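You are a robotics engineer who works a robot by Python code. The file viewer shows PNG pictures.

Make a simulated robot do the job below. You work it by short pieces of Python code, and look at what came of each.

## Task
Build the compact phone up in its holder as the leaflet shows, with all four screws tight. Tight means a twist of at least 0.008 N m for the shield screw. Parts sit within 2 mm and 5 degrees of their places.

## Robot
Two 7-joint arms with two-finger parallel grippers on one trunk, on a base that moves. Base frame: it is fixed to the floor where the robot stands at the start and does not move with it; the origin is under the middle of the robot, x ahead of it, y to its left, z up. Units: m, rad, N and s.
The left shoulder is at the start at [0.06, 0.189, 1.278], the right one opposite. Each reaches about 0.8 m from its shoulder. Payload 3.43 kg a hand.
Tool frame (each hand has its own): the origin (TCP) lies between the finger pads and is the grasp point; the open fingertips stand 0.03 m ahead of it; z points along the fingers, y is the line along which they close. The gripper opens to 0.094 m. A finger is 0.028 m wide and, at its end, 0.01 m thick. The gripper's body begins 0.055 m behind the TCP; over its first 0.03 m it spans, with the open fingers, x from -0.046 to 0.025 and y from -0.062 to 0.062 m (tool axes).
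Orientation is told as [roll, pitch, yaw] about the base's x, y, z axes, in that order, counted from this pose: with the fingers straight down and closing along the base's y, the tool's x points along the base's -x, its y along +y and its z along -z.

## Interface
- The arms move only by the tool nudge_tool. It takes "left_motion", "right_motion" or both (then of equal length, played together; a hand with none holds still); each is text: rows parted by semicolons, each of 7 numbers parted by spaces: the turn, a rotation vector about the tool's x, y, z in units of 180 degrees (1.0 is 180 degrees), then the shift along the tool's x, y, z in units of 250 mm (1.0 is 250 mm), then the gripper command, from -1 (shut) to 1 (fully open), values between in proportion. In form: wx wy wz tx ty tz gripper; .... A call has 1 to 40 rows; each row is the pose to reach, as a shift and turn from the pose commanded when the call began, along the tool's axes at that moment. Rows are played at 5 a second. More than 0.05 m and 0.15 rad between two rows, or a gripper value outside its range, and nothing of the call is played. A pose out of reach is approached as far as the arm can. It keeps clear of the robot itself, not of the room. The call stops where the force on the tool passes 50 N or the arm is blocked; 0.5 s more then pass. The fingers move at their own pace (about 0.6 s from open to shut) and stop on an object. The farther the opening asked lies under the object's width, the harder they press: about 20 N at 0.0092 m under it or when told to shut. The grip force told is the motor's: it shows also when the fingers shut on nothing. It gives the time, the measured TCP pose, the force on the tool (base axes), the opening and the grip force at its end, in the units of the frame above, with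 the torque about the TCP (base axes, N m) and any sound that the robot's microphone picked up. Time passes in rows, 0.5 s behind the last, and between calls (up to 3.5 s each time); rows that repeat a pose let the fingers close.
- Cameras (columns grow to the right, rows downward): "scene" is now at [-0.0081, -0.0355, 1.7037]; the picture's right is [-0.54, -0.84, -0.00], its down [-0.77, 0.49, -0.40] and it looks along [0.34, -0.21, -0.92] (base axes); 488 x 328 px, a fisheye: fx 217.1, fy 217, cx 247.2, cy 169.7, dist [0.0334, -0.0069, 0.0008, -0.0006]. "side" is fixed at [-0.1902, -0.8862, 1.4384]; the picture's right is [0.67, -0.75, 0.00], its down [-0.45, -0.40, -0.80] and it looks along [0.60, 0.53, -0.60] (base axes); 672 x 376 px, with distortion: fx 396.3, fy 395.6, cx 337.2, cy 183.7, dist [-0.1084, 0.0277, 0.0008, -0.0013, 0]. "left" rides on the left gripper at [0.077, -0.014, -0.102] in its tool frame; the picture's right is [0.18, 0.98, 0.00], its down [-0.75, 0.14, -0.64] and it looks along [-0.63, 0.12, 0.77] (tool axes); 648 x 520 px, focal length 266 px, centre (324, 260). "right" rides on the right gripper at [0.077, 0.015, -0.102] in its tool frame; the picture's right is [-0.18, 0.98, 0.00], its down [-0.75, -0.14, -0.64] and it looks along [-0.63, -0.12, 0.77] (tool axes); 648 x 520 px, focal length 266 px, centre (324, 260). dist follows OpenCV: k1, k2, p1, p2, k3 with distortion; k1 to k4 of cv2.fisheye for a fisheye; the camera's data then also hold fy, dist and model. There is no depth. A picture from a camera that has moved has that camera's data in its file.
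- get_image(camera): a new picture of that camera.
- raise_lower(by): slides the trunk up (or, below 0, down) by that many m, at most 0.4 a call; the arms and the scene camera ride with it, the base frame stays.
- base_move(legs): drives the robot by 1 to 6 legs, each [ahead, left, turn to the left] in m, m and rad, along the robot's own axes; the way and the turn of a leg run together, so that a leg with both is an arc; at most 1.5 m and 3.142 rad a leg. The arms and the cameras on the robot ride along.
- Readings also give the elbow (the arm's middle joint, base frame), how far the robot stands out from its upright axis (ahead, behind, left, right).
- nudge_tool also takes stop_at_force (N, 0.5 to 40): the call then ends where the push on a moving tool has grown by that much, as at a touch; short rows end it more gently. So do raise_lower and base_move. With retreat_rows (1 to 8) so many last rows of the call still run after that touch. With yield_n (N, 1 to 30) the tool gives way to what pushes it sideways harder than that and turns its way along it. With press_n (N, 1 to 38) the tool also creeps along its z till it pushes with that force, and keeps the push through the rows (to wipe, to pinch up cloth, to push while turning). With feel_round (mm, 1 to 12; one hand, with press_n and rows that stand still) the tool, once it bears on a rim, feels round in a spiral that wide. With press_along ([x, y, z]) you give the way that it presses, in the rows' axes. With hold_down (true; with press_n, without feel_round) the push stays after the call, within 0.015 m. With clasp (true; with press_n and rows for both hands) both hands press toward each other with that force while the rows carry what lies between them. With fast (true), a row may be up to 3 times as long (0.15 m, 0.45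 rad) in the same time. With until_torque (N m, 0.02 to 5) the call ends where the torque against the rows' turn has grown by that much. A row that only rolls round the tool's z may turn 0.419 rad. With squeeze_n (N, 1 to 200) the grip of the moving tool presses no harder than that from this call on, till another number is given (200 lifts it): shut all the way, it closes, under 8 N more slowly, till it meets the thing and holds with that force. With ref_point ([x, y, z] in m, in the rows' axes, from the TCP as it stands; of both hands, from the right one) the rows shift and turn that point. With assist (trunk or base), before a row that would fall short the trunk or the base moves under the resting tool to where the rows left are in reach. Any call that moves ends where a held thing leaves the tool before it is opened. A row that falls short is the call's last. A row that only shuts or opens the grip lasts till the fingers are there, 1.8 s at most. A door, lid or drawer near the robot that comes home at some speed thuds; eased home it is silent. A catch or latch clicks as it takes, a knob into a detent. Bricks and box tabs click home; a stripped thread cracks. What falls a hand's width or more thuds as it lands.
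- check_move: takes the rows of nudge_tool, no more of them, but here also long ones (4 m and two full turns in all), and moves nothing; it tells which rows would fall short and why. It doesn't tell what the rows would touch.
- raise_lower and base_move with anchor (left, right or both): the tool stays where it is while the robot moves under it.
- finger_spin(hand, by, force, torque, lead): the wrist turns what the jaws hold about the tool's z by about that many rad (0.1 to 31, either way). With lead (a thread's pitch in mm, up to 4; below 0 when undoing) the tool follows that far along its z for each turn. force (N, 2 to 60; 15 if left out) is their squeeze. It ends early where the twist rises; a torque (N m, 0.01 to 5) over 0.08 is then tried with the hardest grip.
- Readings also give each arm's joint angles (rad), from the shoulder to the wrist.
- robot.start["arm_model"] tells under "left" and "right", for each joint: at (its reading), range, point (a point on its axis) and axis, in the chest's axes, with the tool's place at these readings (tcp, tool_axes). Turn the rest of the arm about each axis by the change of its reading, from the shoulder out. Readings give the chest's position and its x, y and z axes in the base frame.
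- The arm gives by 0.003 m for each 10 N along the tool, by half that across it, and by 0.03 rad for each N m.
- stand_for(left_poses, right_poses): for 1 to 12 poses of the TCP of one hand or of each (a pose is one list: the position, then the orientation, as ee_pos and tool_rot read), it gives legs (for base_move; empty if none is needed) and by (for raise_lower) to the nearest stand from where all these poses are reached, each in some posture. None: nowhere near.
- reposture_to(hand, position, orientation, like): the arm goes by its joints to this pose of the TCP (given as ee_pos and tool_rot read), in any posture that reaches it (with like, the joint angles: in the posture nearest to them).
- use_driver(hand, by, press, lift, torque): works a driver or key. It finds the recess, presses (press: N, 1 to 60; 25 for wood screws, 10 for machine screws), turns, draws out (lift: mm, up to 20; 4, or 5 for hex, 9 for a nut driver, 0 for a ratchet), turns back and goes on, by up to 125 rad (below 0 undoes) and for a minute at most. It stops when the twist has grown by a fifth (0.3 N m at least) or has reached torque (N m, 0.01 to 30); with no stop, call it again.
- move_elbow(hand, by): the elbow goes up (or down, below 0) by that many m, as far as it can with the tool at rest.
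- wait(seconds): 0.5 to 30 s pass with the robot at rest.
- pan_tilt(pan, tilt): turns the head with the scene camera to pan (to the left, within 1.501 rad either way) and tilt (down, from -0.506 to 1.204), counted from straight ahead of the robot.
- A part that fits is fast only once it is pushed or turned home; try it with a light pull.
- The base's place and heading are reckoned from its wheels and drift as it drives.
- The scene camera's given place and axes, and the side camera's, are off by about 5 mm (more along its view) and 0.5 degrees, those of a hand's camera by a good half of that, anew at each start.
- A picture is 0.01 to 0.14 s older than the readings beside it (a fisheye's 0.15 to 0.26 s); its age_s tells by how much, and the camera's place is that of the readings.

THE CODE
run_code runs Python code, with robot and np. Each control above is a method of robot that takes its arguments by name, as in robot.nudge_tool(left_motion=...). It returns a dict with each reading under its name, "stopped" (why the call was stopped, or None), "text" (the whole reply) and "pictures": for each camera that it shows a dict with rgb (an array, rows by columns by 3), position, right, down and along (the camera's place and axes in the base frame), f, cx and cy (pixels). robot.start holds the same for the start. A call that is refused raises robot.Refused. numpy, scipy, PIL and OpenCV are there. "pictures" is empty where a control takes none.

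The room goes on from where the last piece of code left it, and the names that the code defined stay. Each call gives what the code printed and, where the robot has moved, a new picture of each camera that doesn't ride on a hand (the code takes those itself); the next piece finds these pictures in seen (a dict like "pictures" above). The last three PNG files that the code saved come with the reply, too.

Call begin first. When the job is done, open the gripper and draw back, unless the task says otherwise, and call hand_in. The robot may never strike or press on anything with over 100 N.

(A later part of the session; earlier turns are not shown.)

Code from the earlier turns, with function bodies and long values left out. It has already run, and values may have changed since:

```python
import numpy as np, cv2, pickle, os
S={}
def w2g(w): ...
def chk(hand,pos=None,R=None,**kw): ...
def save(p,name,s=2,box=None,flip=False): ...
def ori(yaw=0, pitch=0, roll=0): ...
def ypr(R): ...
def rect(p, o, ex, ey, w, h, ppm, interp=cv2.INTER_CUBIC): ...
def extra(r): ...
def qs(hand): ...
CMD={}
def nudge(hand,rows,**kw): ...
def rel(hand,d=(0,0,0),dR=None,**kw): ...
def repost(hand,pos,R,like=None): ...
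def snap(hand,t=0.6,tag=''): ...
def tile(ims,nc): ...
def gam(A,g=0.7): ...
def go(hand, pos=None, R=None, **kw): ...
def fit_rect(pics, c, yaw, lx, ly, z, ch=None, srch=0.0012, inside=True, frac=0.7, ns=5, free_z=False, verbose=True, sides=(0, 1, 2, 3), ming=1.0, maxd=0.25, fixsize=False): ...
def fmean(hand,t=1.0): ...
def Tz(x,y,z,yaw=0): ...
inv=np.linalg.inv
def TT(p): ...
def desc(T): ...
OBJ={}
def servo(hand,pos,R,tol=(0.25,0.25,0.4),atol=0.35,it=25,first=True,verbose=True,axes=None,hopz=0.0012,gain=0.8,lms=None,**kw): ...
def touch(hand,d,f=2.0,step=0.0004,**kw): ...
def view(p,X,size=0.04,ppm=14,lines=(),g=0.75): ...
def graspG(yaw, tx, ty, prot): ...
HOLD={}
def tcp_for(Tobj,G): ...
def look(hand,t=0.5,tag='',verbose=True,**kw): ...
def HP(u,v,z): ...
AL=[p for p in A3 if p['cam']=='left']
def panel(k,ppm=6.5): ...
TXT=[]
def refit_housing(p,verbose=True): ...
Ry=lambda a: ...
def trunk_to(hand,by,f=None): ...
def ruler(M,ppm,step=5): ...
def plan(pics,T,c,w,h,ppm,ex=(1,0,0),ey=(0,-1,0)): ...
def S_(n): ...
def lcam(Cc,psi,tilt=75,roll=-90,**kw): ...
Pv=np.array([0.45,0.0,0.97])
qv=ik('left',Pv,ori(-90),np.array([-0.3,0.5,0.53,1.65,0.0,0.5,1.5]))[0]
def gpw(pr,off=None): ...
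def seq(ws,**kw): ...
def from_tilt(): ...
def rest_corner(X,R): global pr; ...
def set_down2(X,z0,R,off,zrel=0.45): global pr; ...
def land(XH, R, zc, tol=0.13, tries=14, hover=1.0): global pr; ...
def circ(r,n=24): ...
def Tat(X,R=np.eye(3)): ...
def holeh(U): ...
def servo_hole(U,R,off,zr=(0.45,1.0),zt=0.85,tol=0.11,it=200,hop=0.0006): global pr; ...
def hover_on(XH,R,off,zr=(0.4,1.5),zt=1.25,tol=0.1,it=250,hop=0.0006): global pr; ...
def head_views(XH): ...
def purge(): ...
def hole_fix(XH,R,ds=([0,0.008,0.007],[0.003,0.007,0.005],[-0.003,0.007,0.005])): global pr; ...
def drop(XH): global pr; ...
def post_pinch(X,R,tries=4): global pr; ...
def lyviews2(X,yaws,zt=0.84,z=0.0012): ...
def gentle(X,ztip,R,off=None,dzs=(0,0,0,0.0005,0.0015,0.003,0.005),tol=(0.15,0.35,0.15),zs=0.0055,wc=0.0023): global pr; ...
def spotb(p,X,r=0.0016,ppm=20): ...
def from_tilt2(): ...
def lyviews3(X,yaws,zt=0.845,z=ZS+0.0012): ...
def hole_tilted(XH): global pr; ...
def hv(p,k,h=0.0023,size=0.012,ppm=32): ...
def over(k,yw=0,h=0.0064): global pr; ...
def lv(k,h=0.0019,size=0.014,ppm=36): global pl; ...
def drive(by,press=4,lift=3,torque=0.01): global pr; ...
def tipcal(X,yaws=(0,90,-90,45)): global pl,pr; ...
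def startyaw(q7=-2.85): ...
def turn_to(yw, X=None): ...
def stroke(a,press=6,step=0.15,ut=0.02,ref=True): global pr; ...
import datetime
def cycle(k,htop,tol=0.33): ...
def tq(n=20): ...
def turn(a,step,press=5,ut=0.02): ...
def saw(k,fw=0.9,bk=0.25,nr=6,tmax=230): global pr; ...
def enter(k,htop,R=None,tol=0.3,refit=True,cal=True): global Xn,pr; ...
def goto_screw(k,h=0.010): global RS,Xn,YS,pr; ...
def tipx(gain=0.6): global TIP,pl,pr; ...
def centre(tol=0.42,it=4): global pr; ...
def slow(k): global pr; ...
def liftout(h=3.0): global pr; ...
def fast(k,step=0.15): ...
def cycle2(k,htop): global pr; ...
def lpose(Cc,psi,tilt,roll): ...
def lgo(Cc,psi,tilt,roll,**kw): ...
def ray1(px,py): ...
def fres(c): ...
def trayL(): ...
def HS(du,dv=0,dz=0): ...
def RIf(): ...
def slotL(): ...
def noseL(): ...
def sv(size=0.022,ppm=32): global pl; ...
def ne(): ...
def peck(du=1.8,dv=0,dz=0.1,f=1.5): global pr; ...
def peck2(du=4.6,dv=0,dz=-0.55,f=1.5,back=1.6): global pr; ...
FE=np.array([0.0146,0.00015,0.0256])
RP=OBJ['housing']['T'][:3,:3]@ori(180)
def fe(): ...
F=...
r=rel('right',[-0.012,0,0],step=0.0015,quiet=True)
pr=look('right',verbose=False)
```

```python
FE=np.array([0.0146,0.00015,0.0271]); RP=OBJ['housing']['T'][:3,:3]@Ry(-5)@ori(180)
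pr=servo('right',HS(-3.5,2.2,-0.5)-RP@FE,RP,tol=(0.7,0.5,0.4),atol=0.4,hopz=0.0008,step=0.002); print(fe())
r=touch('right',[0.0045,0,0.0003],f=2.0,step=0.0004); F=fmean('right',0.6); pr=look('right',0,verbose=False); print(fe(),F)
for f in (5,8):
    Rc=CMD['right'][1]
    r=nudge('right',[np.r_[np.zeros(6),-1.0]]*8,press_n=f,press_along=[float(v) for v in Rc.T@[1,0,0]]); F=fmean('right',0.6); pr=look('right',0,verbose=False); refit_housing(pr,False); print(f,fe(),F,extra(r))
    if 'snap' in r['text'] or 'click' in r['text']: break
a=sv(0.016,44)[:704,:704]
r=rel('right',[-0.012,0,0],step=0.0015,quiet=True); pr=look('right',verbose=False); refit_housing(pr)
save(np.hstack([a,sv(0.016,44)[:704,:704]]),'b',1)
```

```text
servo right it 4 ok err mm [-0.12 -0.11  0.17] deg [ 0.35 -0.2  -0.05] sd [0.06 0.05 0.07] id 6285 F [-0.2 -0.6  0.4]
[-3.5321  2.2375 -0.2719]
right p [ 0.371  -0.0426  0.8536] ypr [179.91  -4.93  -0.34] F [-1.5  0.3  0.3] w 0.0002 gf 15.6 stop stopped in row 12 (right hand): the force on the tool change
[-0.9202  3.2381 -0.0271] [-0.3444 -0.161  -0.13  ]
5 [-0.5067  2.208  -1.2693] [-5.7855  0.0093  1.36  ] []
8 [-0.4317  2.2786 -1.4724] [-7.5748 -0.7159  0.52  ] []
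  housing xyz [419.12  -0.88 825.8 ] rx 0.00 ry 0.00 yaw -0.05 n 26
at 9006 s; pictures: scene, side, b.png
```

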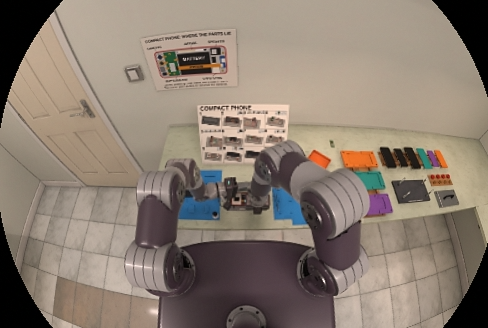

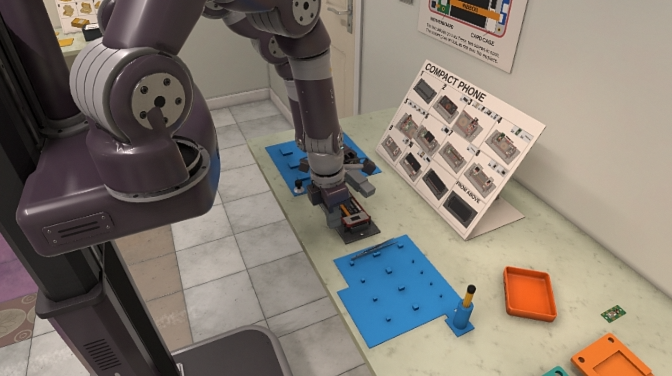

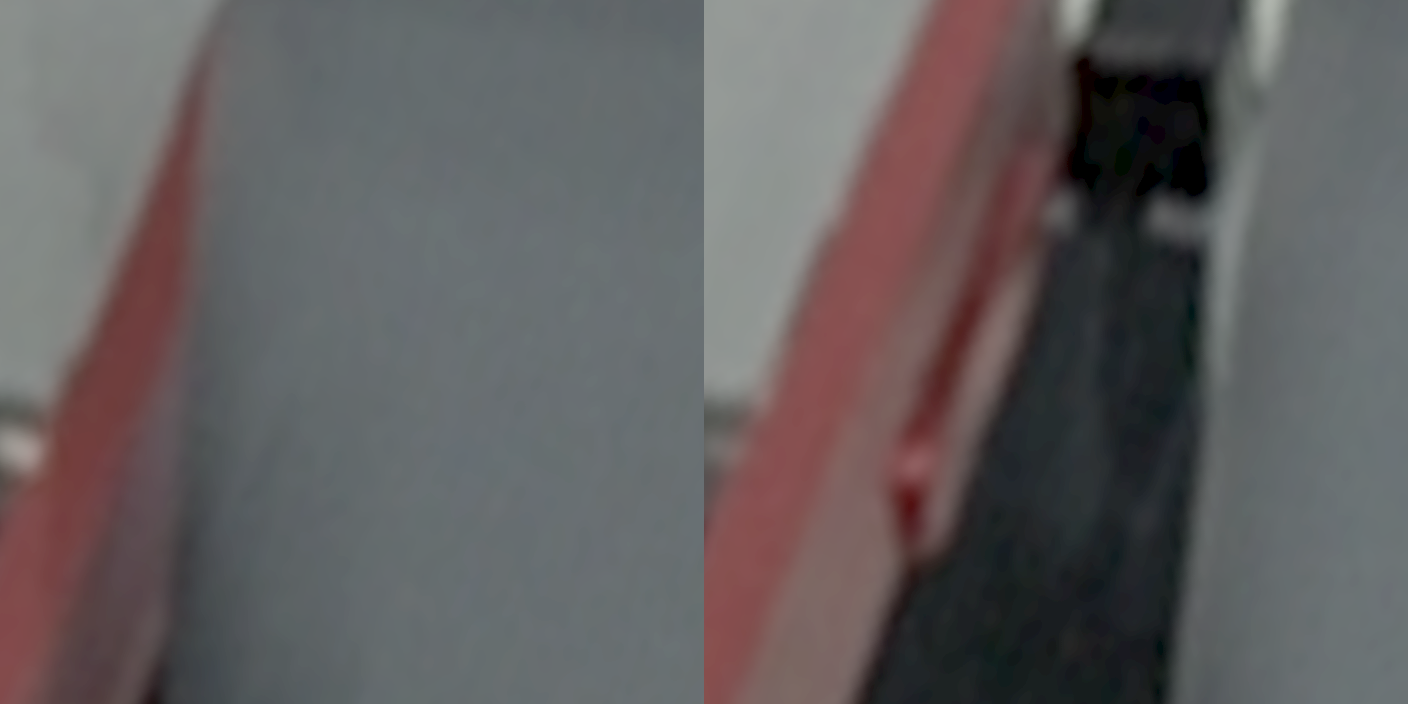

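```python
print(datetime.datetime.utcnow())
rel('right',[0,0,0.07],quiet=True,step=0.008); go('right',(0.39,-0.12,0.95),ori(90),quiet=True,step=0.015); go('right',(0.40,-0.22,0.96),ori(0),quiet=True,step=0.015); pr=look('right',verbose=False); purge()
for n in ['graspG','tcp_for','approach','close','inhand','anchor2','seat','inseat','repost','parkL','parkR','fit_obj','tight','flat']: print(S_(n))
print(qv,Pv,len(AL),[ (np.round(p['position'],3)) for p in AL])
save(panel(12),'b',1)
```

```text
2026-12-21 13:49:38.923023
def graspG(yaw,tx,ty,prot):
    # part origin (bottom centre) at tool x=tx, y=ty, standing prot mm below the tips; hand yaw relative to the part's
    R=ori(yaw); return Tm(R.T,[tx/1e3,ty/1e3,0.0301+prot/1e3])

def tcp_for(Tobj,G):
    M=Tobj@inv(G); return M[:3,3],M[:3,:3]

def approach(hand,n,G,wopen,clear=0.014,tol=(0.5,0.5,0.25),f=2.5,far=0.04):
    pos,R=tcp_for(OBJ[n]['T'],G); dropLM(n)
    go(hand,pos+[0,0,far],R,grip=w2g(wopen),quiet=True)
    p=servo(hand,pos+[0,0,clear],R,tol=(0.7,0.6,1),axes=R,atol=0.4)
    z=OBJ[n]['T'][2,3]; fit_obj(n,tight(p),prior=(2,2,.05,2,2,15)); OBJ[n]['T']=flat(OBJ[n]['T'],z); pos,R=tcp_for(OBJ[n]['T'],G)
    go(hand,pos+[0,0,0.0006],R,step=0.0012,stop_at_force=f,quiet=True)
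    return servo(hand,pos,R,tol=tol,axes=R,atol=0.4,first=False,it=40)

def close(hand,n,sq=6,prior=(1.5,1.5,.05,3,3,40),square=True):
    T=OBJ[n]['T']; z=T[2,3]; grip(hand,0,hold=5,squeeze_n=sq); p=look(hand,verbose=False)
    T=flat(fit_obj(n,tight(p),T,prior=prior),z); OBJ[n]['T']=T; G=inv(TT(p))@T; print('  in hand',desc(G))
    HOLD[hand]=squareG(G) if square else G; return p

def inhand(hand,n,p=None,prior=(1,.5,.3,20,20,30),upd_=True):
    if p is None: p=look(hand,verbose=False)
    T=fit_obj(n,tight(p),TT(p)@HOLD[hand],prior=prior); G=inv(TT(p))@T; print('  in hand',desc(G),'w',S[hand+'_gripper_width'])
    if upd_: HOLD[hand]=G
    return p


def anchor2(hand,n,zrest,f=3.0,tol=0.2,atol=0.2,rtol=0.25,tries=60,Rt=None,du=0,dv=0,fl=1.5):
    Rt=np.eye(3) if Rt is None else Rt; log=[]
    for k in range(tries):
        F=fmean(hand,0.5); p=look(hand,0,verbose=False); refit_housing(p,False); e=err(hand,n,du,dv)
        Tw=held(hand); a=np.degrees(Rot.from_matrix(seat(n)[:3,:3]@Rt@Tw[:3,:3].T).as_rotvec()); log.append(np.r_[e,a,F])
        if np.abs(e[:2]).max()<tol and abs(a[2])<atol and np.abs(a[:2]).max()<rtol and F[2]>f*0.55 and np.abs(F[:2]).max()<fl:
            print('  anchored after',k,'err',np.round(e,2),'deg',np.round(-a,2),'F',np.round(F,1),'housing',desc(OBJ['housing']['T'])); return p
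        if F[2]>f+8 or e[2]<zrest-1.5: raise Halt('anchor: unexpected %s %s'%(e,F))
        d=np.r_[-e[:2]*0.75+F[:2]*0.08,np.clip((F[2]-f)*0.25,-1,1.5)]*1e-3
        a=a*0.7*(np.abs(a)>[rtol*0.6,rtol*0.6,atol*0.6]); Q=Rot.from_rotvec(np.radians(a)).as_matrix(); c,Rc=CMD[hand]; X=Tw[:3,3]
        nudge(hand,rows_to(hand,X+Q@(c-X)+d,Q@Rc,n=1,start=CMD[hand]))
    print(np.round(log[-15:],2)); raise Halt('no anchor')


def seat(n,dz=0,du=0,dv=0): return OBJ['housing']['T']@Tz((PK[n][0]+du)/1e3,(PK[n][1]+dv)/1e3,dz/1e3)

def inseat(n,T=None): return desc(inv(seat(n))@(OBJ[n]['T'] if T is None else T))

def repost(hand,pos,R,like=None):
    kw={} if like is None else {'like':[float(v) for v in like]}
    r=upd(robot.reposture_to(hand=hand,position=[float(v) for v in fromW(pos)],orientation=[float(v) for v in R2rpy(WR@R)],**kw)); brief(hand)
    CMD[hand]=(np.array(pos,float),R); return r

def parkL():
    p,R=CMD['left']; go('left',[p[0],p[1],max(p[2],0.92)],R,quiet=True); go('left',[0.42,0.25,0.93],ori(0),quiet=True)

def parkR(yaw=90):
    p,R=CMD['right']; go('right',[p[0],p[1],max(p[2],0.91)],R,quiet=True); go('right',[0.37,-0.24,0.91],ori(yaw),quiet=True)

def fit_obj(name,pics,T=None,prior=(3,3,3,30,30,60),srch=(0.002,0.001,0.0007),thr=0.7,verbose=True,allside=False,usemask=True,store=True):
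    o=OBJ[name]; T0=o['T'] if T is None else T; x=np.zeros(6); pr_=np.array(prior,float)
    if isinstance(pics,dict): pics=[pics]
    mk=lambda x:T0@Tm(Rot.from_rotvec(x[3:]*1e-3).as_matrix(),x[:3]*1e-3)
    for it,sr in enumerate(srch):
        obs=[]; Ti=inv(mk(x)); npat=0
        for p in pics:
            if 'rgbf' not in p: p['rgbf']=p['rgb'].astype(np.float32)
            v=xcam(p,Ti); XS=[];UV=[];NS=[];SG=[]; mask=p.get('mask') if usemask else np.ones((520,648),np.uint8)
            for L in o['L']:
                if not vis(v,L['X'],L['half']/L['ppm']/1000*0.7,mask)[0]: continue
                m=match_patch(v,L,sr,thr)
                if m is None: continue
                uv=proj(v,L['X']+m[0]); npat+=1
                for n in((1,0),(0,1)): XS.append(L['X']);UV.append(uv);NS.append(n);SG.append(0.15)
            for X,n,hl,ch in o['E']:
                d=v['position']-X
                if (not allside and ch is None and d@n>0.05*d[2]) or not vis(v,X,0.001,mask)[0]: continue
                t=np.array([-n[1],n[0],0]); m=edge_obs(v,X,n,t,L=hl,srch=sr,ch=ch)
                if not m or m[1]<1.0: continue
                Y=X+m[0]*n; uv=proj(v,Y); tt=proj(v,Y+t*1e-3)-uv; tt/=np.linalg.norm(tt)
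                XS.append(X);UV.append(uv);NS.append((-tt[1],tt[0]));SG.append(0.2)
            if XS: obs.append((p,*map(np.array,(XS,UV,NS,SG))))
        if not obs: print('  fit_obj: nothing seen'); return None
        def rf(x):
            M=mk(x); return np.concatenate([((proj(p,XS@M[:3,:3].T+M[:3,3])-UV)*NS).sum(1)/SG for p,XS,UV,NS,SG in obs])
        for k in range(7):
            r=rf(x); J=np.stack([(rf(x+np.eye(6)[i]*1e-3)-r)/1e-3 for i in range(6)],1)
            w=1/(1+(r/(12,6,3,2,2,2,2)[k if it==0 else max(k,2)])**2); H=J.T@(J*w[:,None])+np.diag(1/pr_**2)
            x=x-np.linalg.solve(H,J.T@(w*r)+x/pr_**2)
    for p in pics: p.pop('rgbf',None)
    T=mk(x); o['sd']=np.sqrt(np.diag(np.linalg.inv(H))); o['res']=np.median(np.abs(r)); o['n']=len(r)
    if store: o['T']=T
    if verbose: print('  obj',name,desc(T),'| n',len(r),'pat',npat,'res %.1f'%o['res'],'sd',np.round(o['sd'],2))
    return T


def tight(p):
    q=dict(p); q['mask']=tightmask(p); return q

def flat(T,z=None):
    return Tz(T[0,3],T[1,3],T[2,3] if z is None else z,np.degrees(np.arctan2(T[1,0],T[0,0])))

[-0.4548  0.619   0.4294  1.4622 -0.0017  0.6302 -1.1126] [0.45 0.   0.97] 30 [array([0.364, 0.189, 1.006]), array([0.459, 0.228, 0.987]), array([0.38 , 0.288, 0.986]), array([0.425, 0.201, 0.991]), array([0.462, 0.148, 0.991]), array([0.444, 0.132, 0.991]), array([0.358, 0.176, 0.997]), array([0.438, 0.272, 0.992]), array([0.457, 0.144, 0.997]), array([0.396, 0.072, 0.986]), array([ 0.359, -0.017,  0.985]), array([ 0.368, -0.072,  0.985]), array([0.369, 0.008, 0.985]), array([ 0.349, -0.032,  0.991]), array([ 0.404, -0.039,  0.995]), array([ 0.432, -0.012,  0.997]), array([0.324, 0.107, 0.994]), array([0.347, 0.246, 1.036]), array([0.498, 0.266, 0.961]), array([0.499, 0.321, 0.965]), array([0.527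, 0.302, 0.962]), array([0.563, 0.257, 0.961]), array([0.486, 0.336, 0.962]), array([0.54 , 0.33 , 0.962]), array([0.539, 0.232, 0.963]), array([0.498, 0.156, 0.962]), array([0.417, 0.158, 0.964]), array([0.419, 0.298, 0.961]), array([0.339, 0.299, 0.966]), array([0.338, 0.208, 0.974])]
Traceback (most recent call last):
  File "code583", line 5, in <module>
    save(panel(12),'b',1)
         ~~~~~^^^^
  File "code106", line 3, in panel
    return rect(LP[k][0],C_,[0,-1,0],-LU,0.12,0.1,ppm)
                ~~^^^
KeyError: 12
at 9015 s; pictures: scene, side
```

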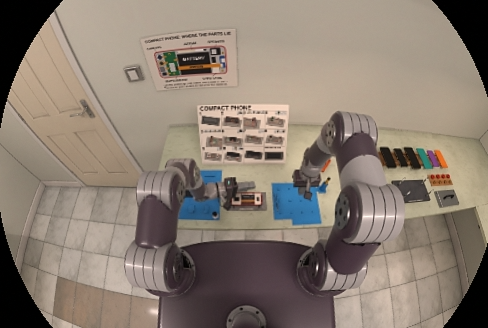

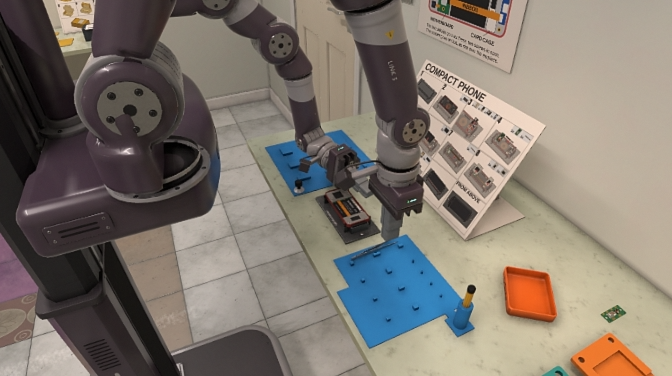

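```python
pl=look('left',0,verbose=False)
lgo((0.356,0.068,0.96),-75,80,-90,step=0.008)
lgo((0.35,0.03,0.995),-50,80,-90,step=0.012)
lgo((0.36,0.05,0.92),-40,78,0,step=0.012)
lgo((0.325,-0.03,0.90),-15,78,0,step=0.012)
lgo((0.332,-0.036,0.865),-10,70,0,step=0.004,astep=0.05,stop_at_force=3)
lgo((0.334,-0.036,0.836),-10,70,0,step=0.003,stop_at_force=3)
p2=snap('left',0.5,''); print(p2['position'])
lgo((0.334,0.035,0.836),0,70,0,step=0.005,stop_at_force=3)
p3=snap('left',0.5,''); print(p3['position'])
W1=rect(p2,np.array([0.3897,-0.046,0.825]),np.array([0,-1.,0]),np.array([0,0,-1.]),0.05,0.016,30)
W3=rect(p3,np.array([0.3897,0.035,0.825]),np.array([0,-1.,0]),np.array([0,0,-1.]),0.05,0.016,30)
save(np.vstack([ruler(gam(W1,0.6),30,1),ruler(gam(W3,0.6),30,1)]),'c',1)
lgo((0.334,0.035,0.88),0,72,0,step=0.005,stop_at_force=4)
for a in [((0.385,0.28,0.90),0,72,0),((0.385,0.28,0.83),0,72,0),((0.385,0.25,0.83),30,72,0)]:
    P,R=lpose(*a); print(a,np.round(P,3),chk('left',P,R)[:200])
```

```text
[ 0.3345 -0.0367  0.837 ]
[0.3351 0.0346 0.8361]
((0.385, 0.28, 0.9), 0, 72, 0) [0.506 0.294 0.942] every row is in reach
((0.385, 0.28, 0.83), 0, 72, 0) [0.506 0.294 0.872] every row is in reach
((0.385, 0.25, 0.83), 30, 72, 0) [0.483 0.323 0.872] every row is in reach
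at 9036 s; pictures: scene, side, c.png
```

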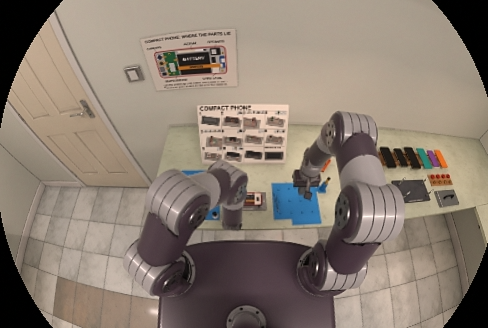

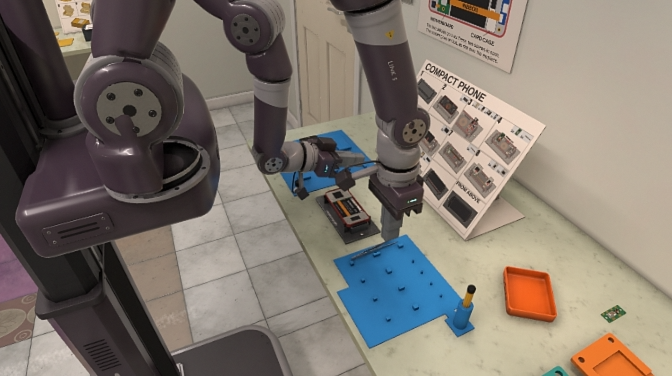

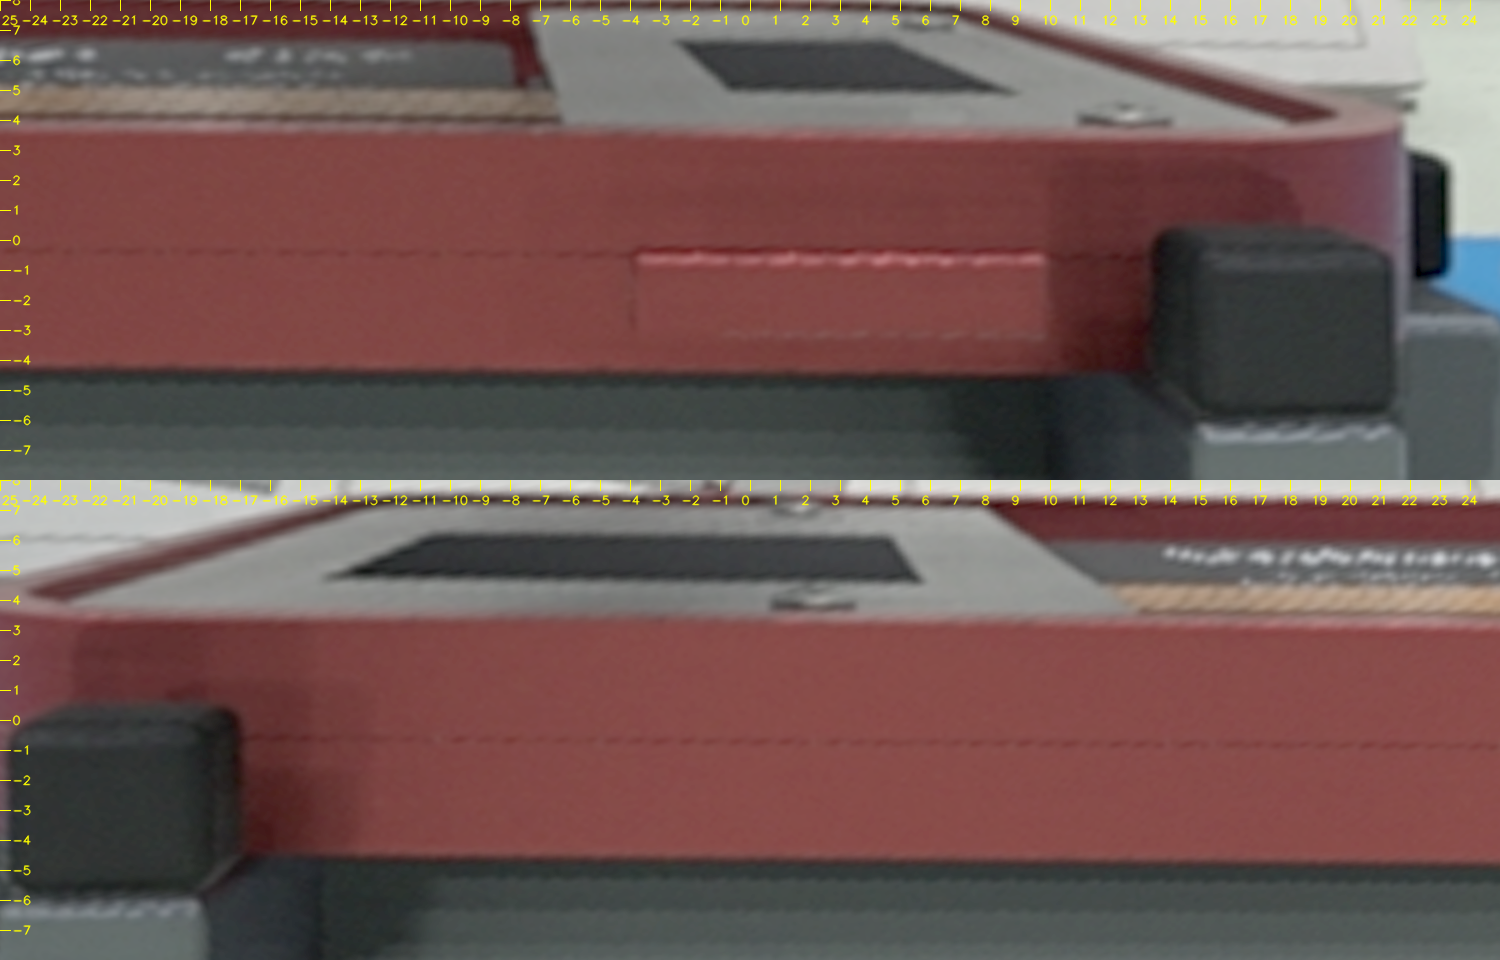

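```python
lgo((0.345,0.05,0.91),0,72,0,step=0.008); lgo((0.375,0.28,0.905),0,72,0,step=0.015)
lgo((0.372,0.29,0.836),0,68,0,step=0.004,stop_at_force=3)
p4=snap('left',0.5,''); print(p4['position'])
save(gam(p4['rgb'][::-1,::-1].copy(),0.7),'b',1)
W4=rect(p4,np.array([0.4346,0.29,0.808]),np.array([0,-1.,0]),np.array([0,0,-1.]),0.06,0.022,25); save(ruler(gam(W4,0.5),25,1),'c',1)
lgo((0.372,0.29,0.90),0,72,0,step=0.008)
```

```text
[0.3732 0.2886 0.8353]
at 9050 s; pictures: scene, side, b.png, c.png
```

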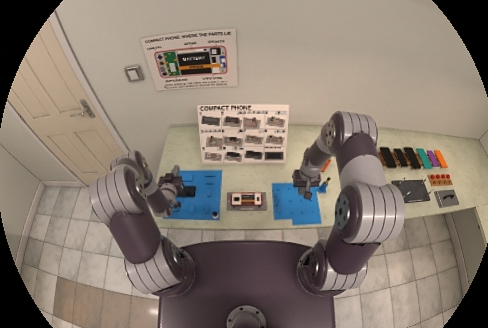

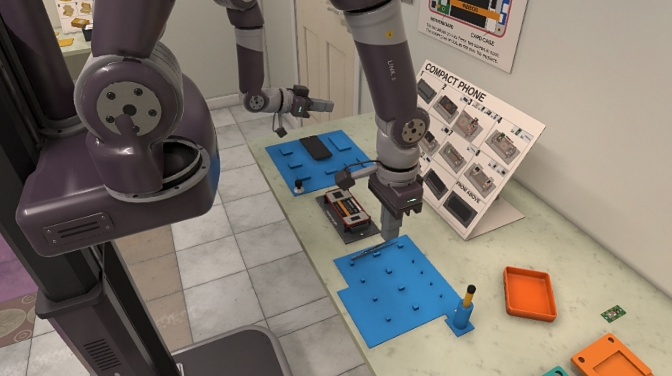

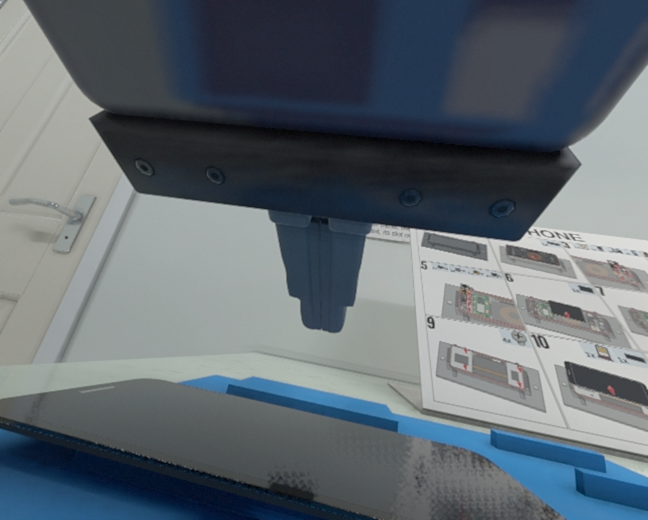

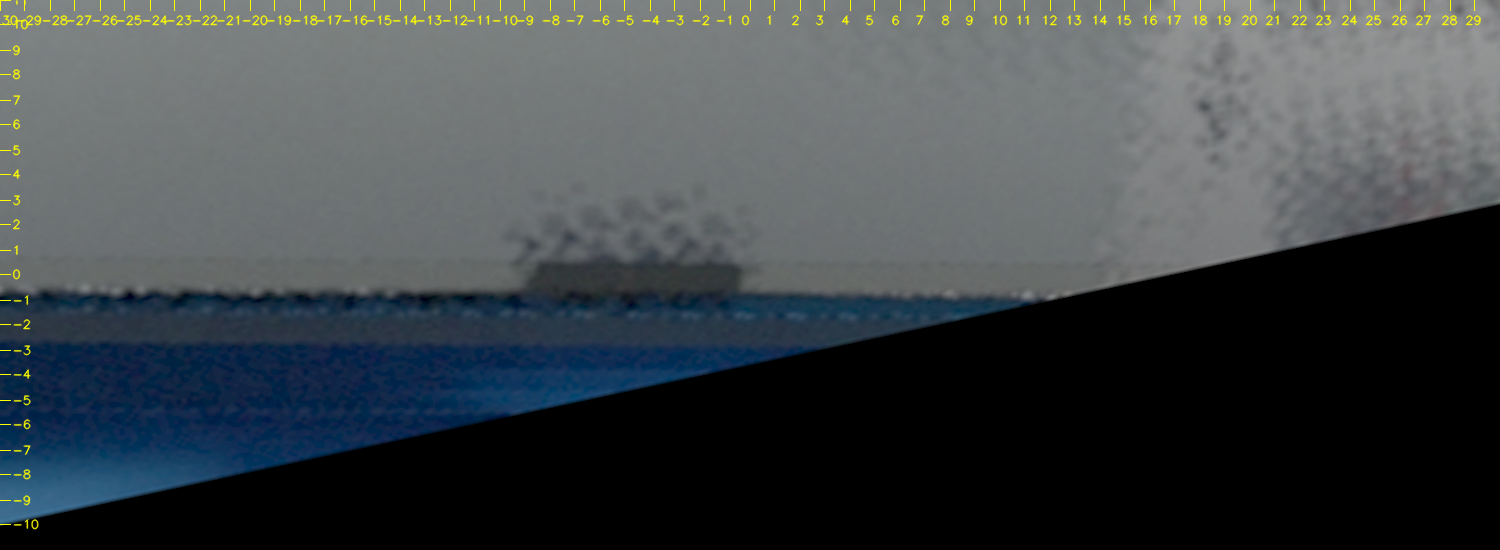

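```python
lgo((0.37,0.20,0.93),-10,75,0,step=0.015); go('right',(0.38,-0.27,0.96),ori(0),quiet=True)
pl=lcam((0.37,0.10,1.0),-25,step=0.015); pl=lcam((0.38,-0.03,1.0),-30,step=0.02)
r=repost('left',Pv,ori(-90),like=qv); pl=look('left',verbose=False); print(qs('left'),pl['tcpv'][0],S['chest position'])
go('left',(0.464,0.28,0.93),ori(-90),grip=w2g(0.08),quiet=True,step=0.02); VSC=[look('left',verbose=False)]
for P_,yw in [((0.464,0.33,0.89),-90),((0.464,0.24,0.89),-90),((0.49,0.30,0.89),0),((0.464,0.33,0.89),60)]:
    go('left',P_,ori(yw),quiet=True,step=0.02); VSC.append(look('left',verbose=False)); print(qs('left'))
xs=fit_rect(VSC,(0.46388,0.30371),0.0,0.05864,0.13148,0.8127,free_z=True,ns=7,frac=0.75,srch=0.002)
save(ruler(gam(plan(VSC[:1],np.eye(4),(463.88,303.71,812.7),150,80,9,ex=(0,-1,0),ey=(-1,0,0)),0.6),9,10),'b',1)
```

```text
left p [ 0.4499 -0.0004  0.9708] ypr [-90.3   -0.    -0.06] F [-0.4  1.  -0.7] w 0.0 gf 0.1 stop 
[-0.452  0.763  0.503  1.374 -0.005  0.501 -1.115] [0.4497 0.     0.9701] [-0.0225, -0.2521, 1.2668]
[ 0.33   0.97   0.541  1.248 -0.003  0.379 -1.901]
[ 0.126  0.913  0.583  1.318  0.009  0.326 -1.698]
[ 0.253  1.019  0.496  1.178  0.002  0.447 -0.258]
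[0.34  0.965 0.541 1.243 0.002 0.389 0.709]
  rect c [463.9  303.68] yaw -0.02 size [ 58.66 131.59] z 812.30 n [31 25 18 29] mad 0.05
at 9078 s; pictures: scene, side, b.png
```

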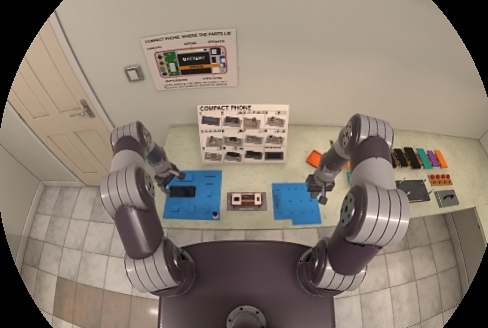

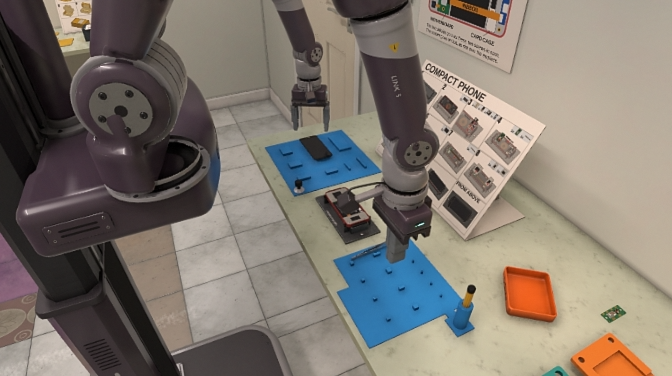

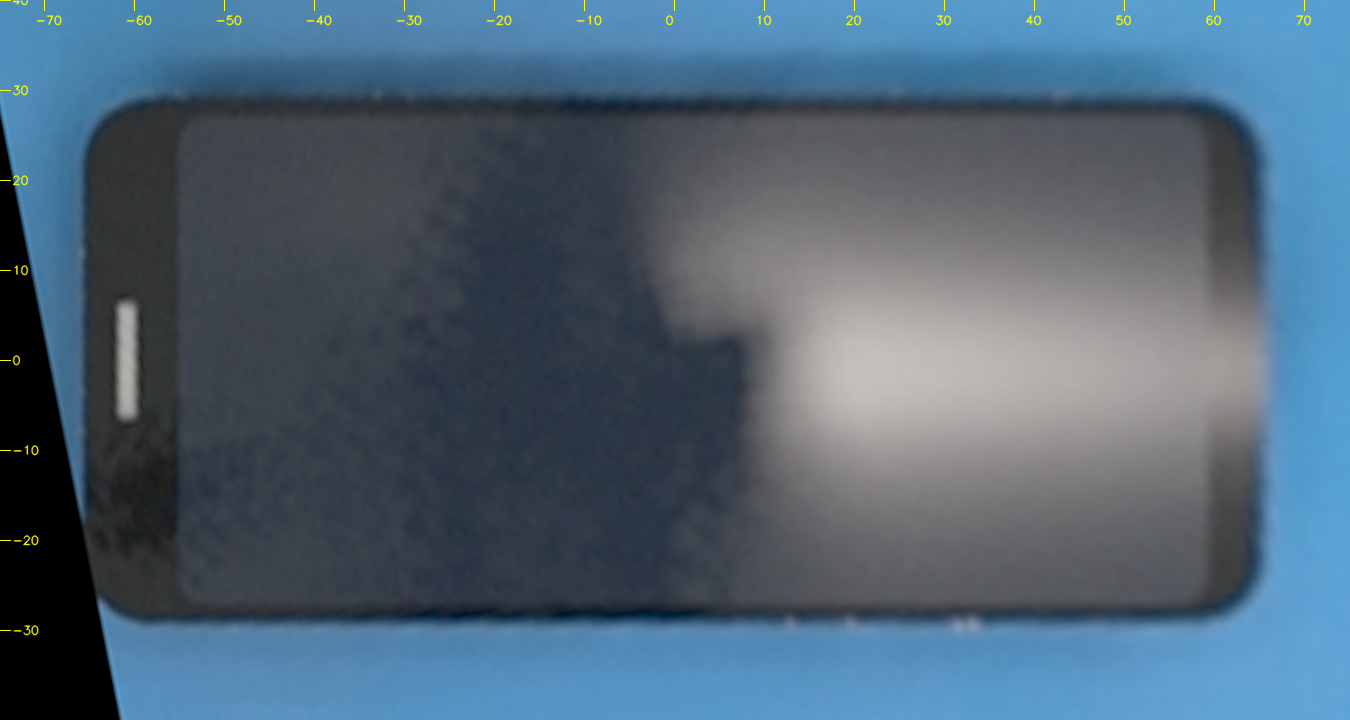

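```python
TSC=Tz(0.4639,0.30368,0.811,-0.02); GS=graspG(-90,0,0.15,0.1)
posS,RSC=tcp_for(TSC,GS); print(posS,ypr(RSC))
go('left',(0.464,0.31,0.90),ori(-15),quiet=True); go('left',posS+[0,0,0.04],RSC,grip=w2g(0.068),quiet=True)
pl=servo('left',posS+[0,0,0.010],RSC,tol=(0.6,0.7,1),atol=0.25,step=0.006); print(S['left_gripper_width'])
xs=fit_rect([pl],(0.4639,0.30368),0.0,0.05866,0.13159,0.8122,inside=False,ns=9,frac=0.8,srch=0.0015,fixsize=True)
go('left',posS+[0,0,0.0008],RSC,step=0.0012,stop_at_force=2.5,quiet=True)
pl=servo('left',posS+[0,0,0.0002],RSC,tol=(0.4,0.5,0.2),atol=0.2,first=False,it=40)
xs=fit_rect([pl],(0.4639,0.30368),0.0,0.05866,0.13159,0.8122,inside=False,ns=9,frac=0.8,srch=0.0015,fixsize=True)
save(pl['rgb'],'b',1)
```

```text
[0.4638 0.3037 0.8412] [-90.02  -0.     0.  ]
  servo left it 3 ok err mm [-0.14  0.43  0.7 ] deg [-0.04 -0.24  0.1 ] sd [0.05 0.04 0.11] id 6308 F [-0.5 -0.3 -0.2]
0.068
  rect c [464.   303.36] yaw 0.01 size [ 58.67 131.6 ] z 812.20 n [6 9 9 9] mad 0.20
  servo left it 10 ok err mm [-0.15 -0.06  0.03] deg [ 0.04 -0.    0.07] sd [0.05 0.03 0.1 ] id 6319 F [ 0.3 -0.5 -0.6]
  rect c [463.95 303.63] yaw 0.01 size [ 58.66 131.59] z 812.20 n [6 9 9 0] mad 0.05
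at 9098 s; pictures: scene, side, b.png
```

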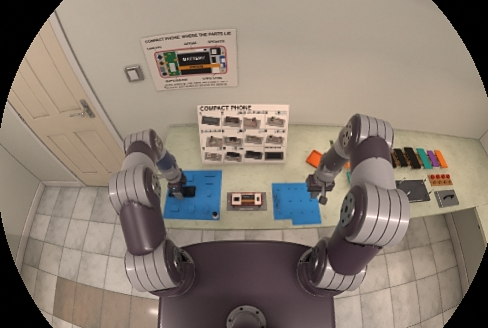

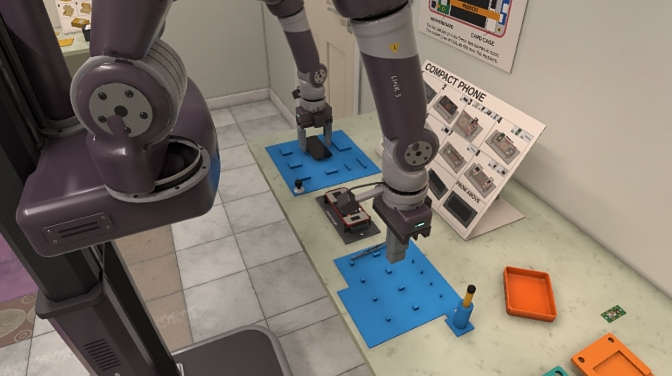

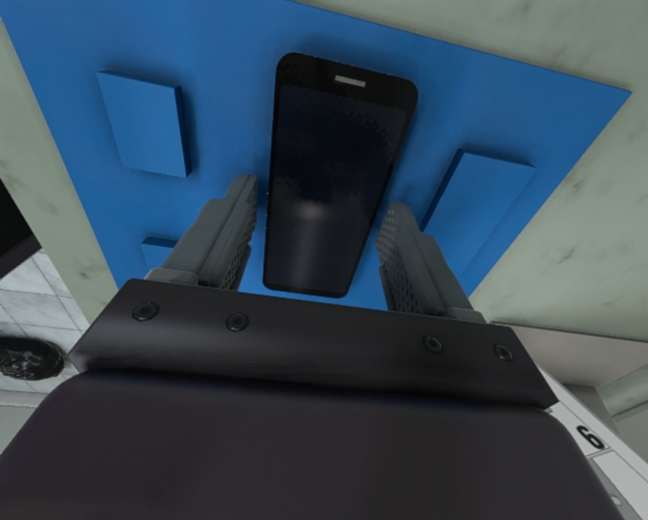

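```python
def seqL(ws,**kw):
    r=nudge('left',[np.r_[np.zeros(6),w2g(w/1e3)] for w in ws],**kw); return round(S['left_gripper_width']*1e3,1),S['left_gripper_force']
print(seqL([64,64,60.5,60.5,60.5,57,57,57,53.5,53.5],squeeze_n=200))
pl=look('left',verbose=False); print((pl['tcpv'][0]-posS)*1e3,ypr(pl['tcpv'][1]),fmean('left',0.6))
xs=fit_rect([pl],(0.4639,0.30368),0.0,0.05866,0.13159,0.8122,inside=False,ns=9,frac=0.8,srch=0.0015,fixsize=True)
HOLD['left']=inv(TT(pl))@Tz(xs[0],xs[1],0.811,np.degrees(xs[2])); print(desc(HOLD['left'])); plg=pl
```

```text
(58.6, 11.8)
[-0.246  -0.4413  0.5306] [-90.03  -0.05  -0.05] [ 0.0529 -0.2715  0.35  ]
  rect c [463.85 303.79] yaw -0.05 size [ 58.66 131.59] z 812.20 n [5 4 9 0] mad 0.11
xyz [ 0.53  0.37 30.73] rx 179.95 ry 0.05 yaw 90.02
at 9101 s; pictures: scene, side
```

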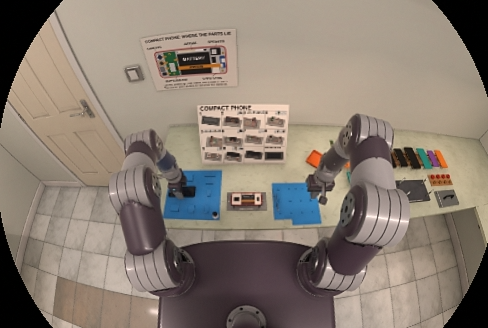

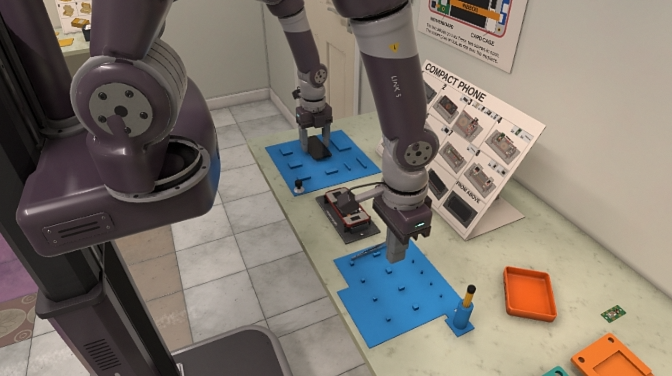

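```python
for k in range(4):
    seqL([64,64,64]); pl=servo('left',posS+[0,0,0.0001],RSC,tol=(0.4,0.5,0.2),atol=0.2,first=False,it=40,hopz=0.0006)
    print(seqL([60.5,60.5,60.5,57,57,57,53,53]))
    pl=look('left',verbose=False); dz=(pl['tcpv'][0]-posS)[2]*1e3; print((pl['tcpv'][0]-posS)*1e3,ypr(pl['tcpv'][1]),fmean('left',0.6))
    if -0.35<dz<0.25: break
xs=fit_rect([pl],(0.4639,0.30368),0.0,0.05866,0.13159,0.8122,inside=False,ns=9,frac=0.8,srch=0.0015,fixsize=True)
HOLD['left']=inv(TT(pl))@Tz(xs[0],xs[1],0.811,np.degrees(xs[2])); print(desc(HOLD['left'])); plg=pl
r=trunk_to('left',0.006); print(r['stopped']); F=fmean('left',2); pl=look('left',0,verbose=False); Tw=TT(pl)@HOLD['left']; print(desc(Tw),F,S['left_gripper_width'],S['left_gripper_force'])
xs=fit_rect([pl],Tw[:2,3],0.0,0.05866,0.13159,Tw[2,3]+0.0012,inside=False,ns=9,frac=0.8,srch=0.0015,fixsize=True,free_z=True)
save(np.hstack([plg['rgb'],pl['rgb']]),'b',1)
```

```text
servo left it 10 ok err mm [ 0.16  0.33 -0.07] deg [0.06 0.19 0.07] sd [0.05 0.03 0.11] id 6331 F [-0.2 -0.2 -0.2]
(58.6, 11.4)
[-0.1257  0.2804 -0.2814] [-89.93   0.07   0.09] [ 0.0265 -0.2611  0.24  ]
  rect c [463.92 304.18] yaw -0.01 size [ 58.66 131.59] z 812.20 n [4 4 9 0] mad 0.15
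xyz [ 0.26  0.25 29.92] rx -179.93 ry -0.09 yaw 90.08
None
xyz [463.83 304.17 816.07] rx -0.04 ry 0.02 yaw 0.07 [-0.2405  0.0261 -0.26  ] 0.0586 11.9
  rect c [463.75 304.2 ] yaw 0.06 size [ 58.66 131.59] z 818.19 n [5 3 9 0] mad 0.02
at 9115 s; pictures: scene, side, b.png
```

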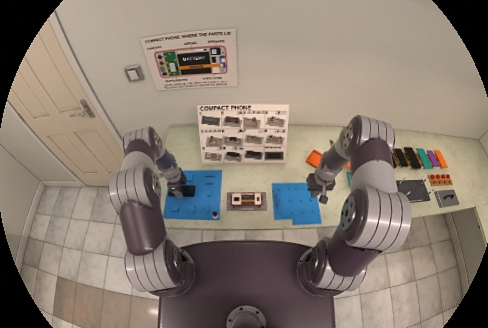

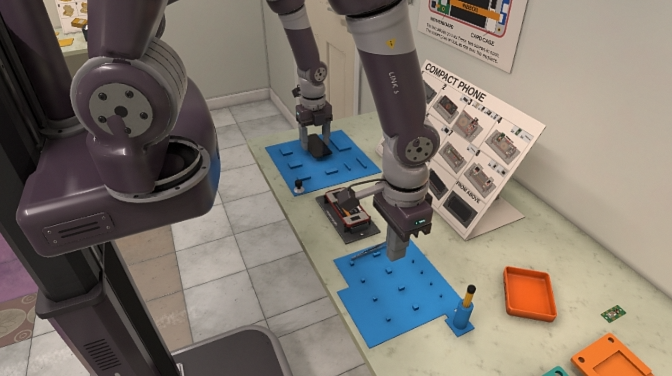

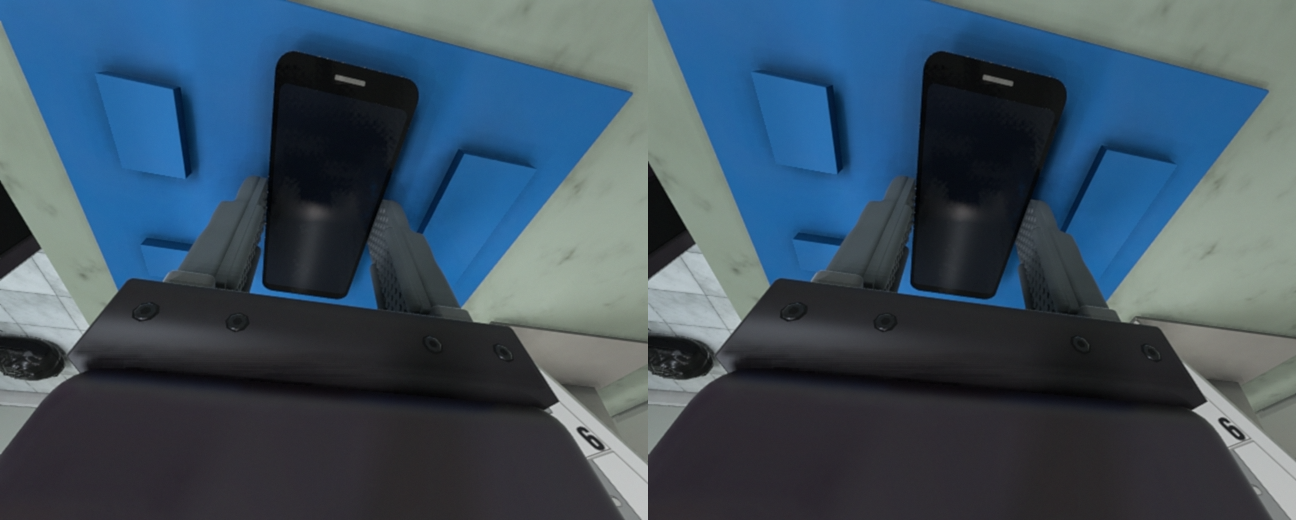

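```python
def scr_target(dz): return OBJ['housing']['T']@Tz(0,0,0.0065+dz/1e3)
def se(p): return desc(inv(scr_target(0))@TT(p)@HOLD['left'])
print(desc(OBJ['housing']['T']))
rel('left',[0,0,0.042],step=0.004,quiet=True)
pos,R=tcp_for(scr_target(24),HOLD['left']); go('left',pos,R,step=0.008,quiet=True); pl=look('left',verbose=False); print(se(pl),pl['sd']*1e3,S['left_gripper_width'])
pos,R=tcp_for(scr_target(3),HOLD['left']); go('left',pos+[0,0,0.003],R,step=0.003,quiet=True,stop_at_force=3)
pl=servo('left',pos,R,tol=(0.4,0.4,0.6),atol=0.2,step=0.002); print(se(pl))
go('right',(0.385,-0.16,0.93),ori(-20),quiet=True,step=0.015); go('right',(0.40,-0.135,0.875),ori(0),quiet=True,step=0.008,stop_at_force=4); pr=look('right',verbose=False)
save(np.hstack([pl['rgb'],pr['rgb']]),'b',1)
```

```text
xyz [419.12  -0.88 825.8 ] rx 0.00 ry 0.00 yaw -0.05
xyz [-1.99 -1.66 21.62] rx 0.17 ry -0.07 yaw 0.04 [0.0547 0.0465 0.0502] 0.0586
  servo left it 2 ok err mm [0.16 0.16 0.22] deg [0.03 0.02 0.02] sd [0.04 0.04 0.04] id 6337 F [-0.2  0.2  0.4]
xyz [0.15 0.18 3.22] rx 0.03 ry 0.02 yaw 0.02
at 9137 s; pictures: scene, side, b.png
```

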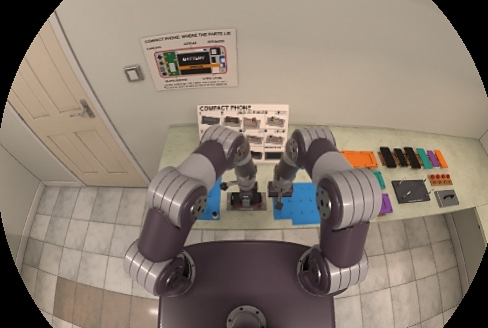

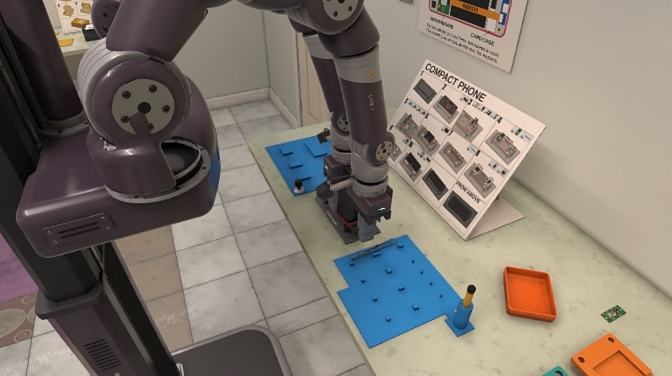

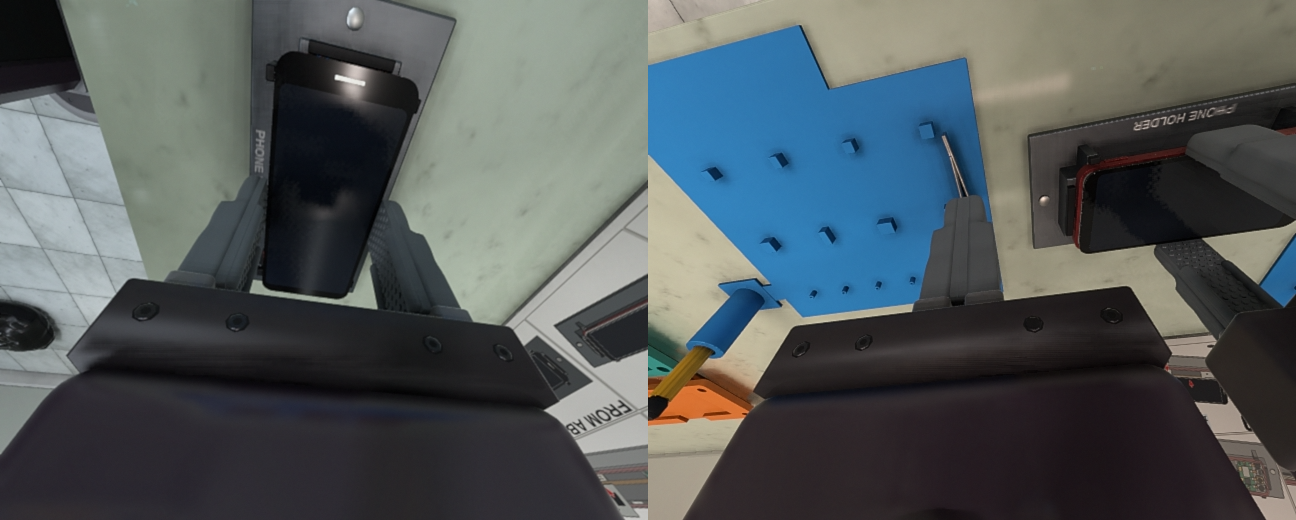

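```python
pos,R=tcp_for(scr_target(1.0),HOLD['left'])
for k in range(6):
    pl=servo('left',pos,R,tol=(0.22,0.25,0.35),atol=0.15,step=0.001,hopz=0.0008,it=40); print(se(pl))
    r=trunk_to('left',-0.0014); F=fmean('left',0.6); pl=look('left',0,verbose=False); E_=inv(scr_target(0))@TT(pl)@HOLD['left']; print('  down',se(pl),np.round(F,2))
    if F[2]<0.5:
        r=trunk_to('left',-0.0006); F=fmean('left',0.6); pl=look('left',0,verbose=False); E_=inv(scr_target(0))@TT(pl)@HOLD['left']; print('  down',se(pl),np.round(F,2))
    if np.abs(E_[:2,3]).max()<0.00035: break
    r=trunk_to('left',0.0018); pl=look('left',0,verbose=False)
pr=look('right',0,verbose=False)
Tw=TT(pl)@HOLD['left']
save(tile([view(pr,HP(-27,-62,6.5),0.03,20,g=0.55),view(pr,HP(27,-62,6.5),0.03,20,g=0.55),view(pl,HP(-25,62,6.5),0.03,20,g=0.55),view(pl,HP(25,62,6.5),0.03,20,g=0.55)],2),'b',1)
```

```text
servo left it 2 ok err mm [-0.22 -0.23 -0.25] deg [0.04 0.   0.01] sd [0.04 0.04 0.04] id 6341 F [ 0.6 -0.3  0.2]
xyz [-0.22 -0.21  0.75] rx 0.04 ry 0.00 yaw 0.01
  down xyz [-0.34 -0.83 -0.1 ] rx 0.14 ry -0.08 yaw -0.37 [-0.82  0.75  2.8 ]
  >> heard: snap
  servo left it 8 ok err mm [ 0.02 -0.24 -0.31] deg [-0.09 -0.05  0.09] sd [0.04 0.04 0.04] id 6352 F [-0.9 -1.7 -0.5]
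xyz [ 0.04 -0.28  0.69] rx -0.09 ry -0.05 yaw 0.09
  down xyz [ 0.06 -0.28  0.07] rx -0.06 ry 0.02 yaw 0.10 [-0.38 -1.77  4.78]
at 9148 s; pictures: scene, side, b.png
```

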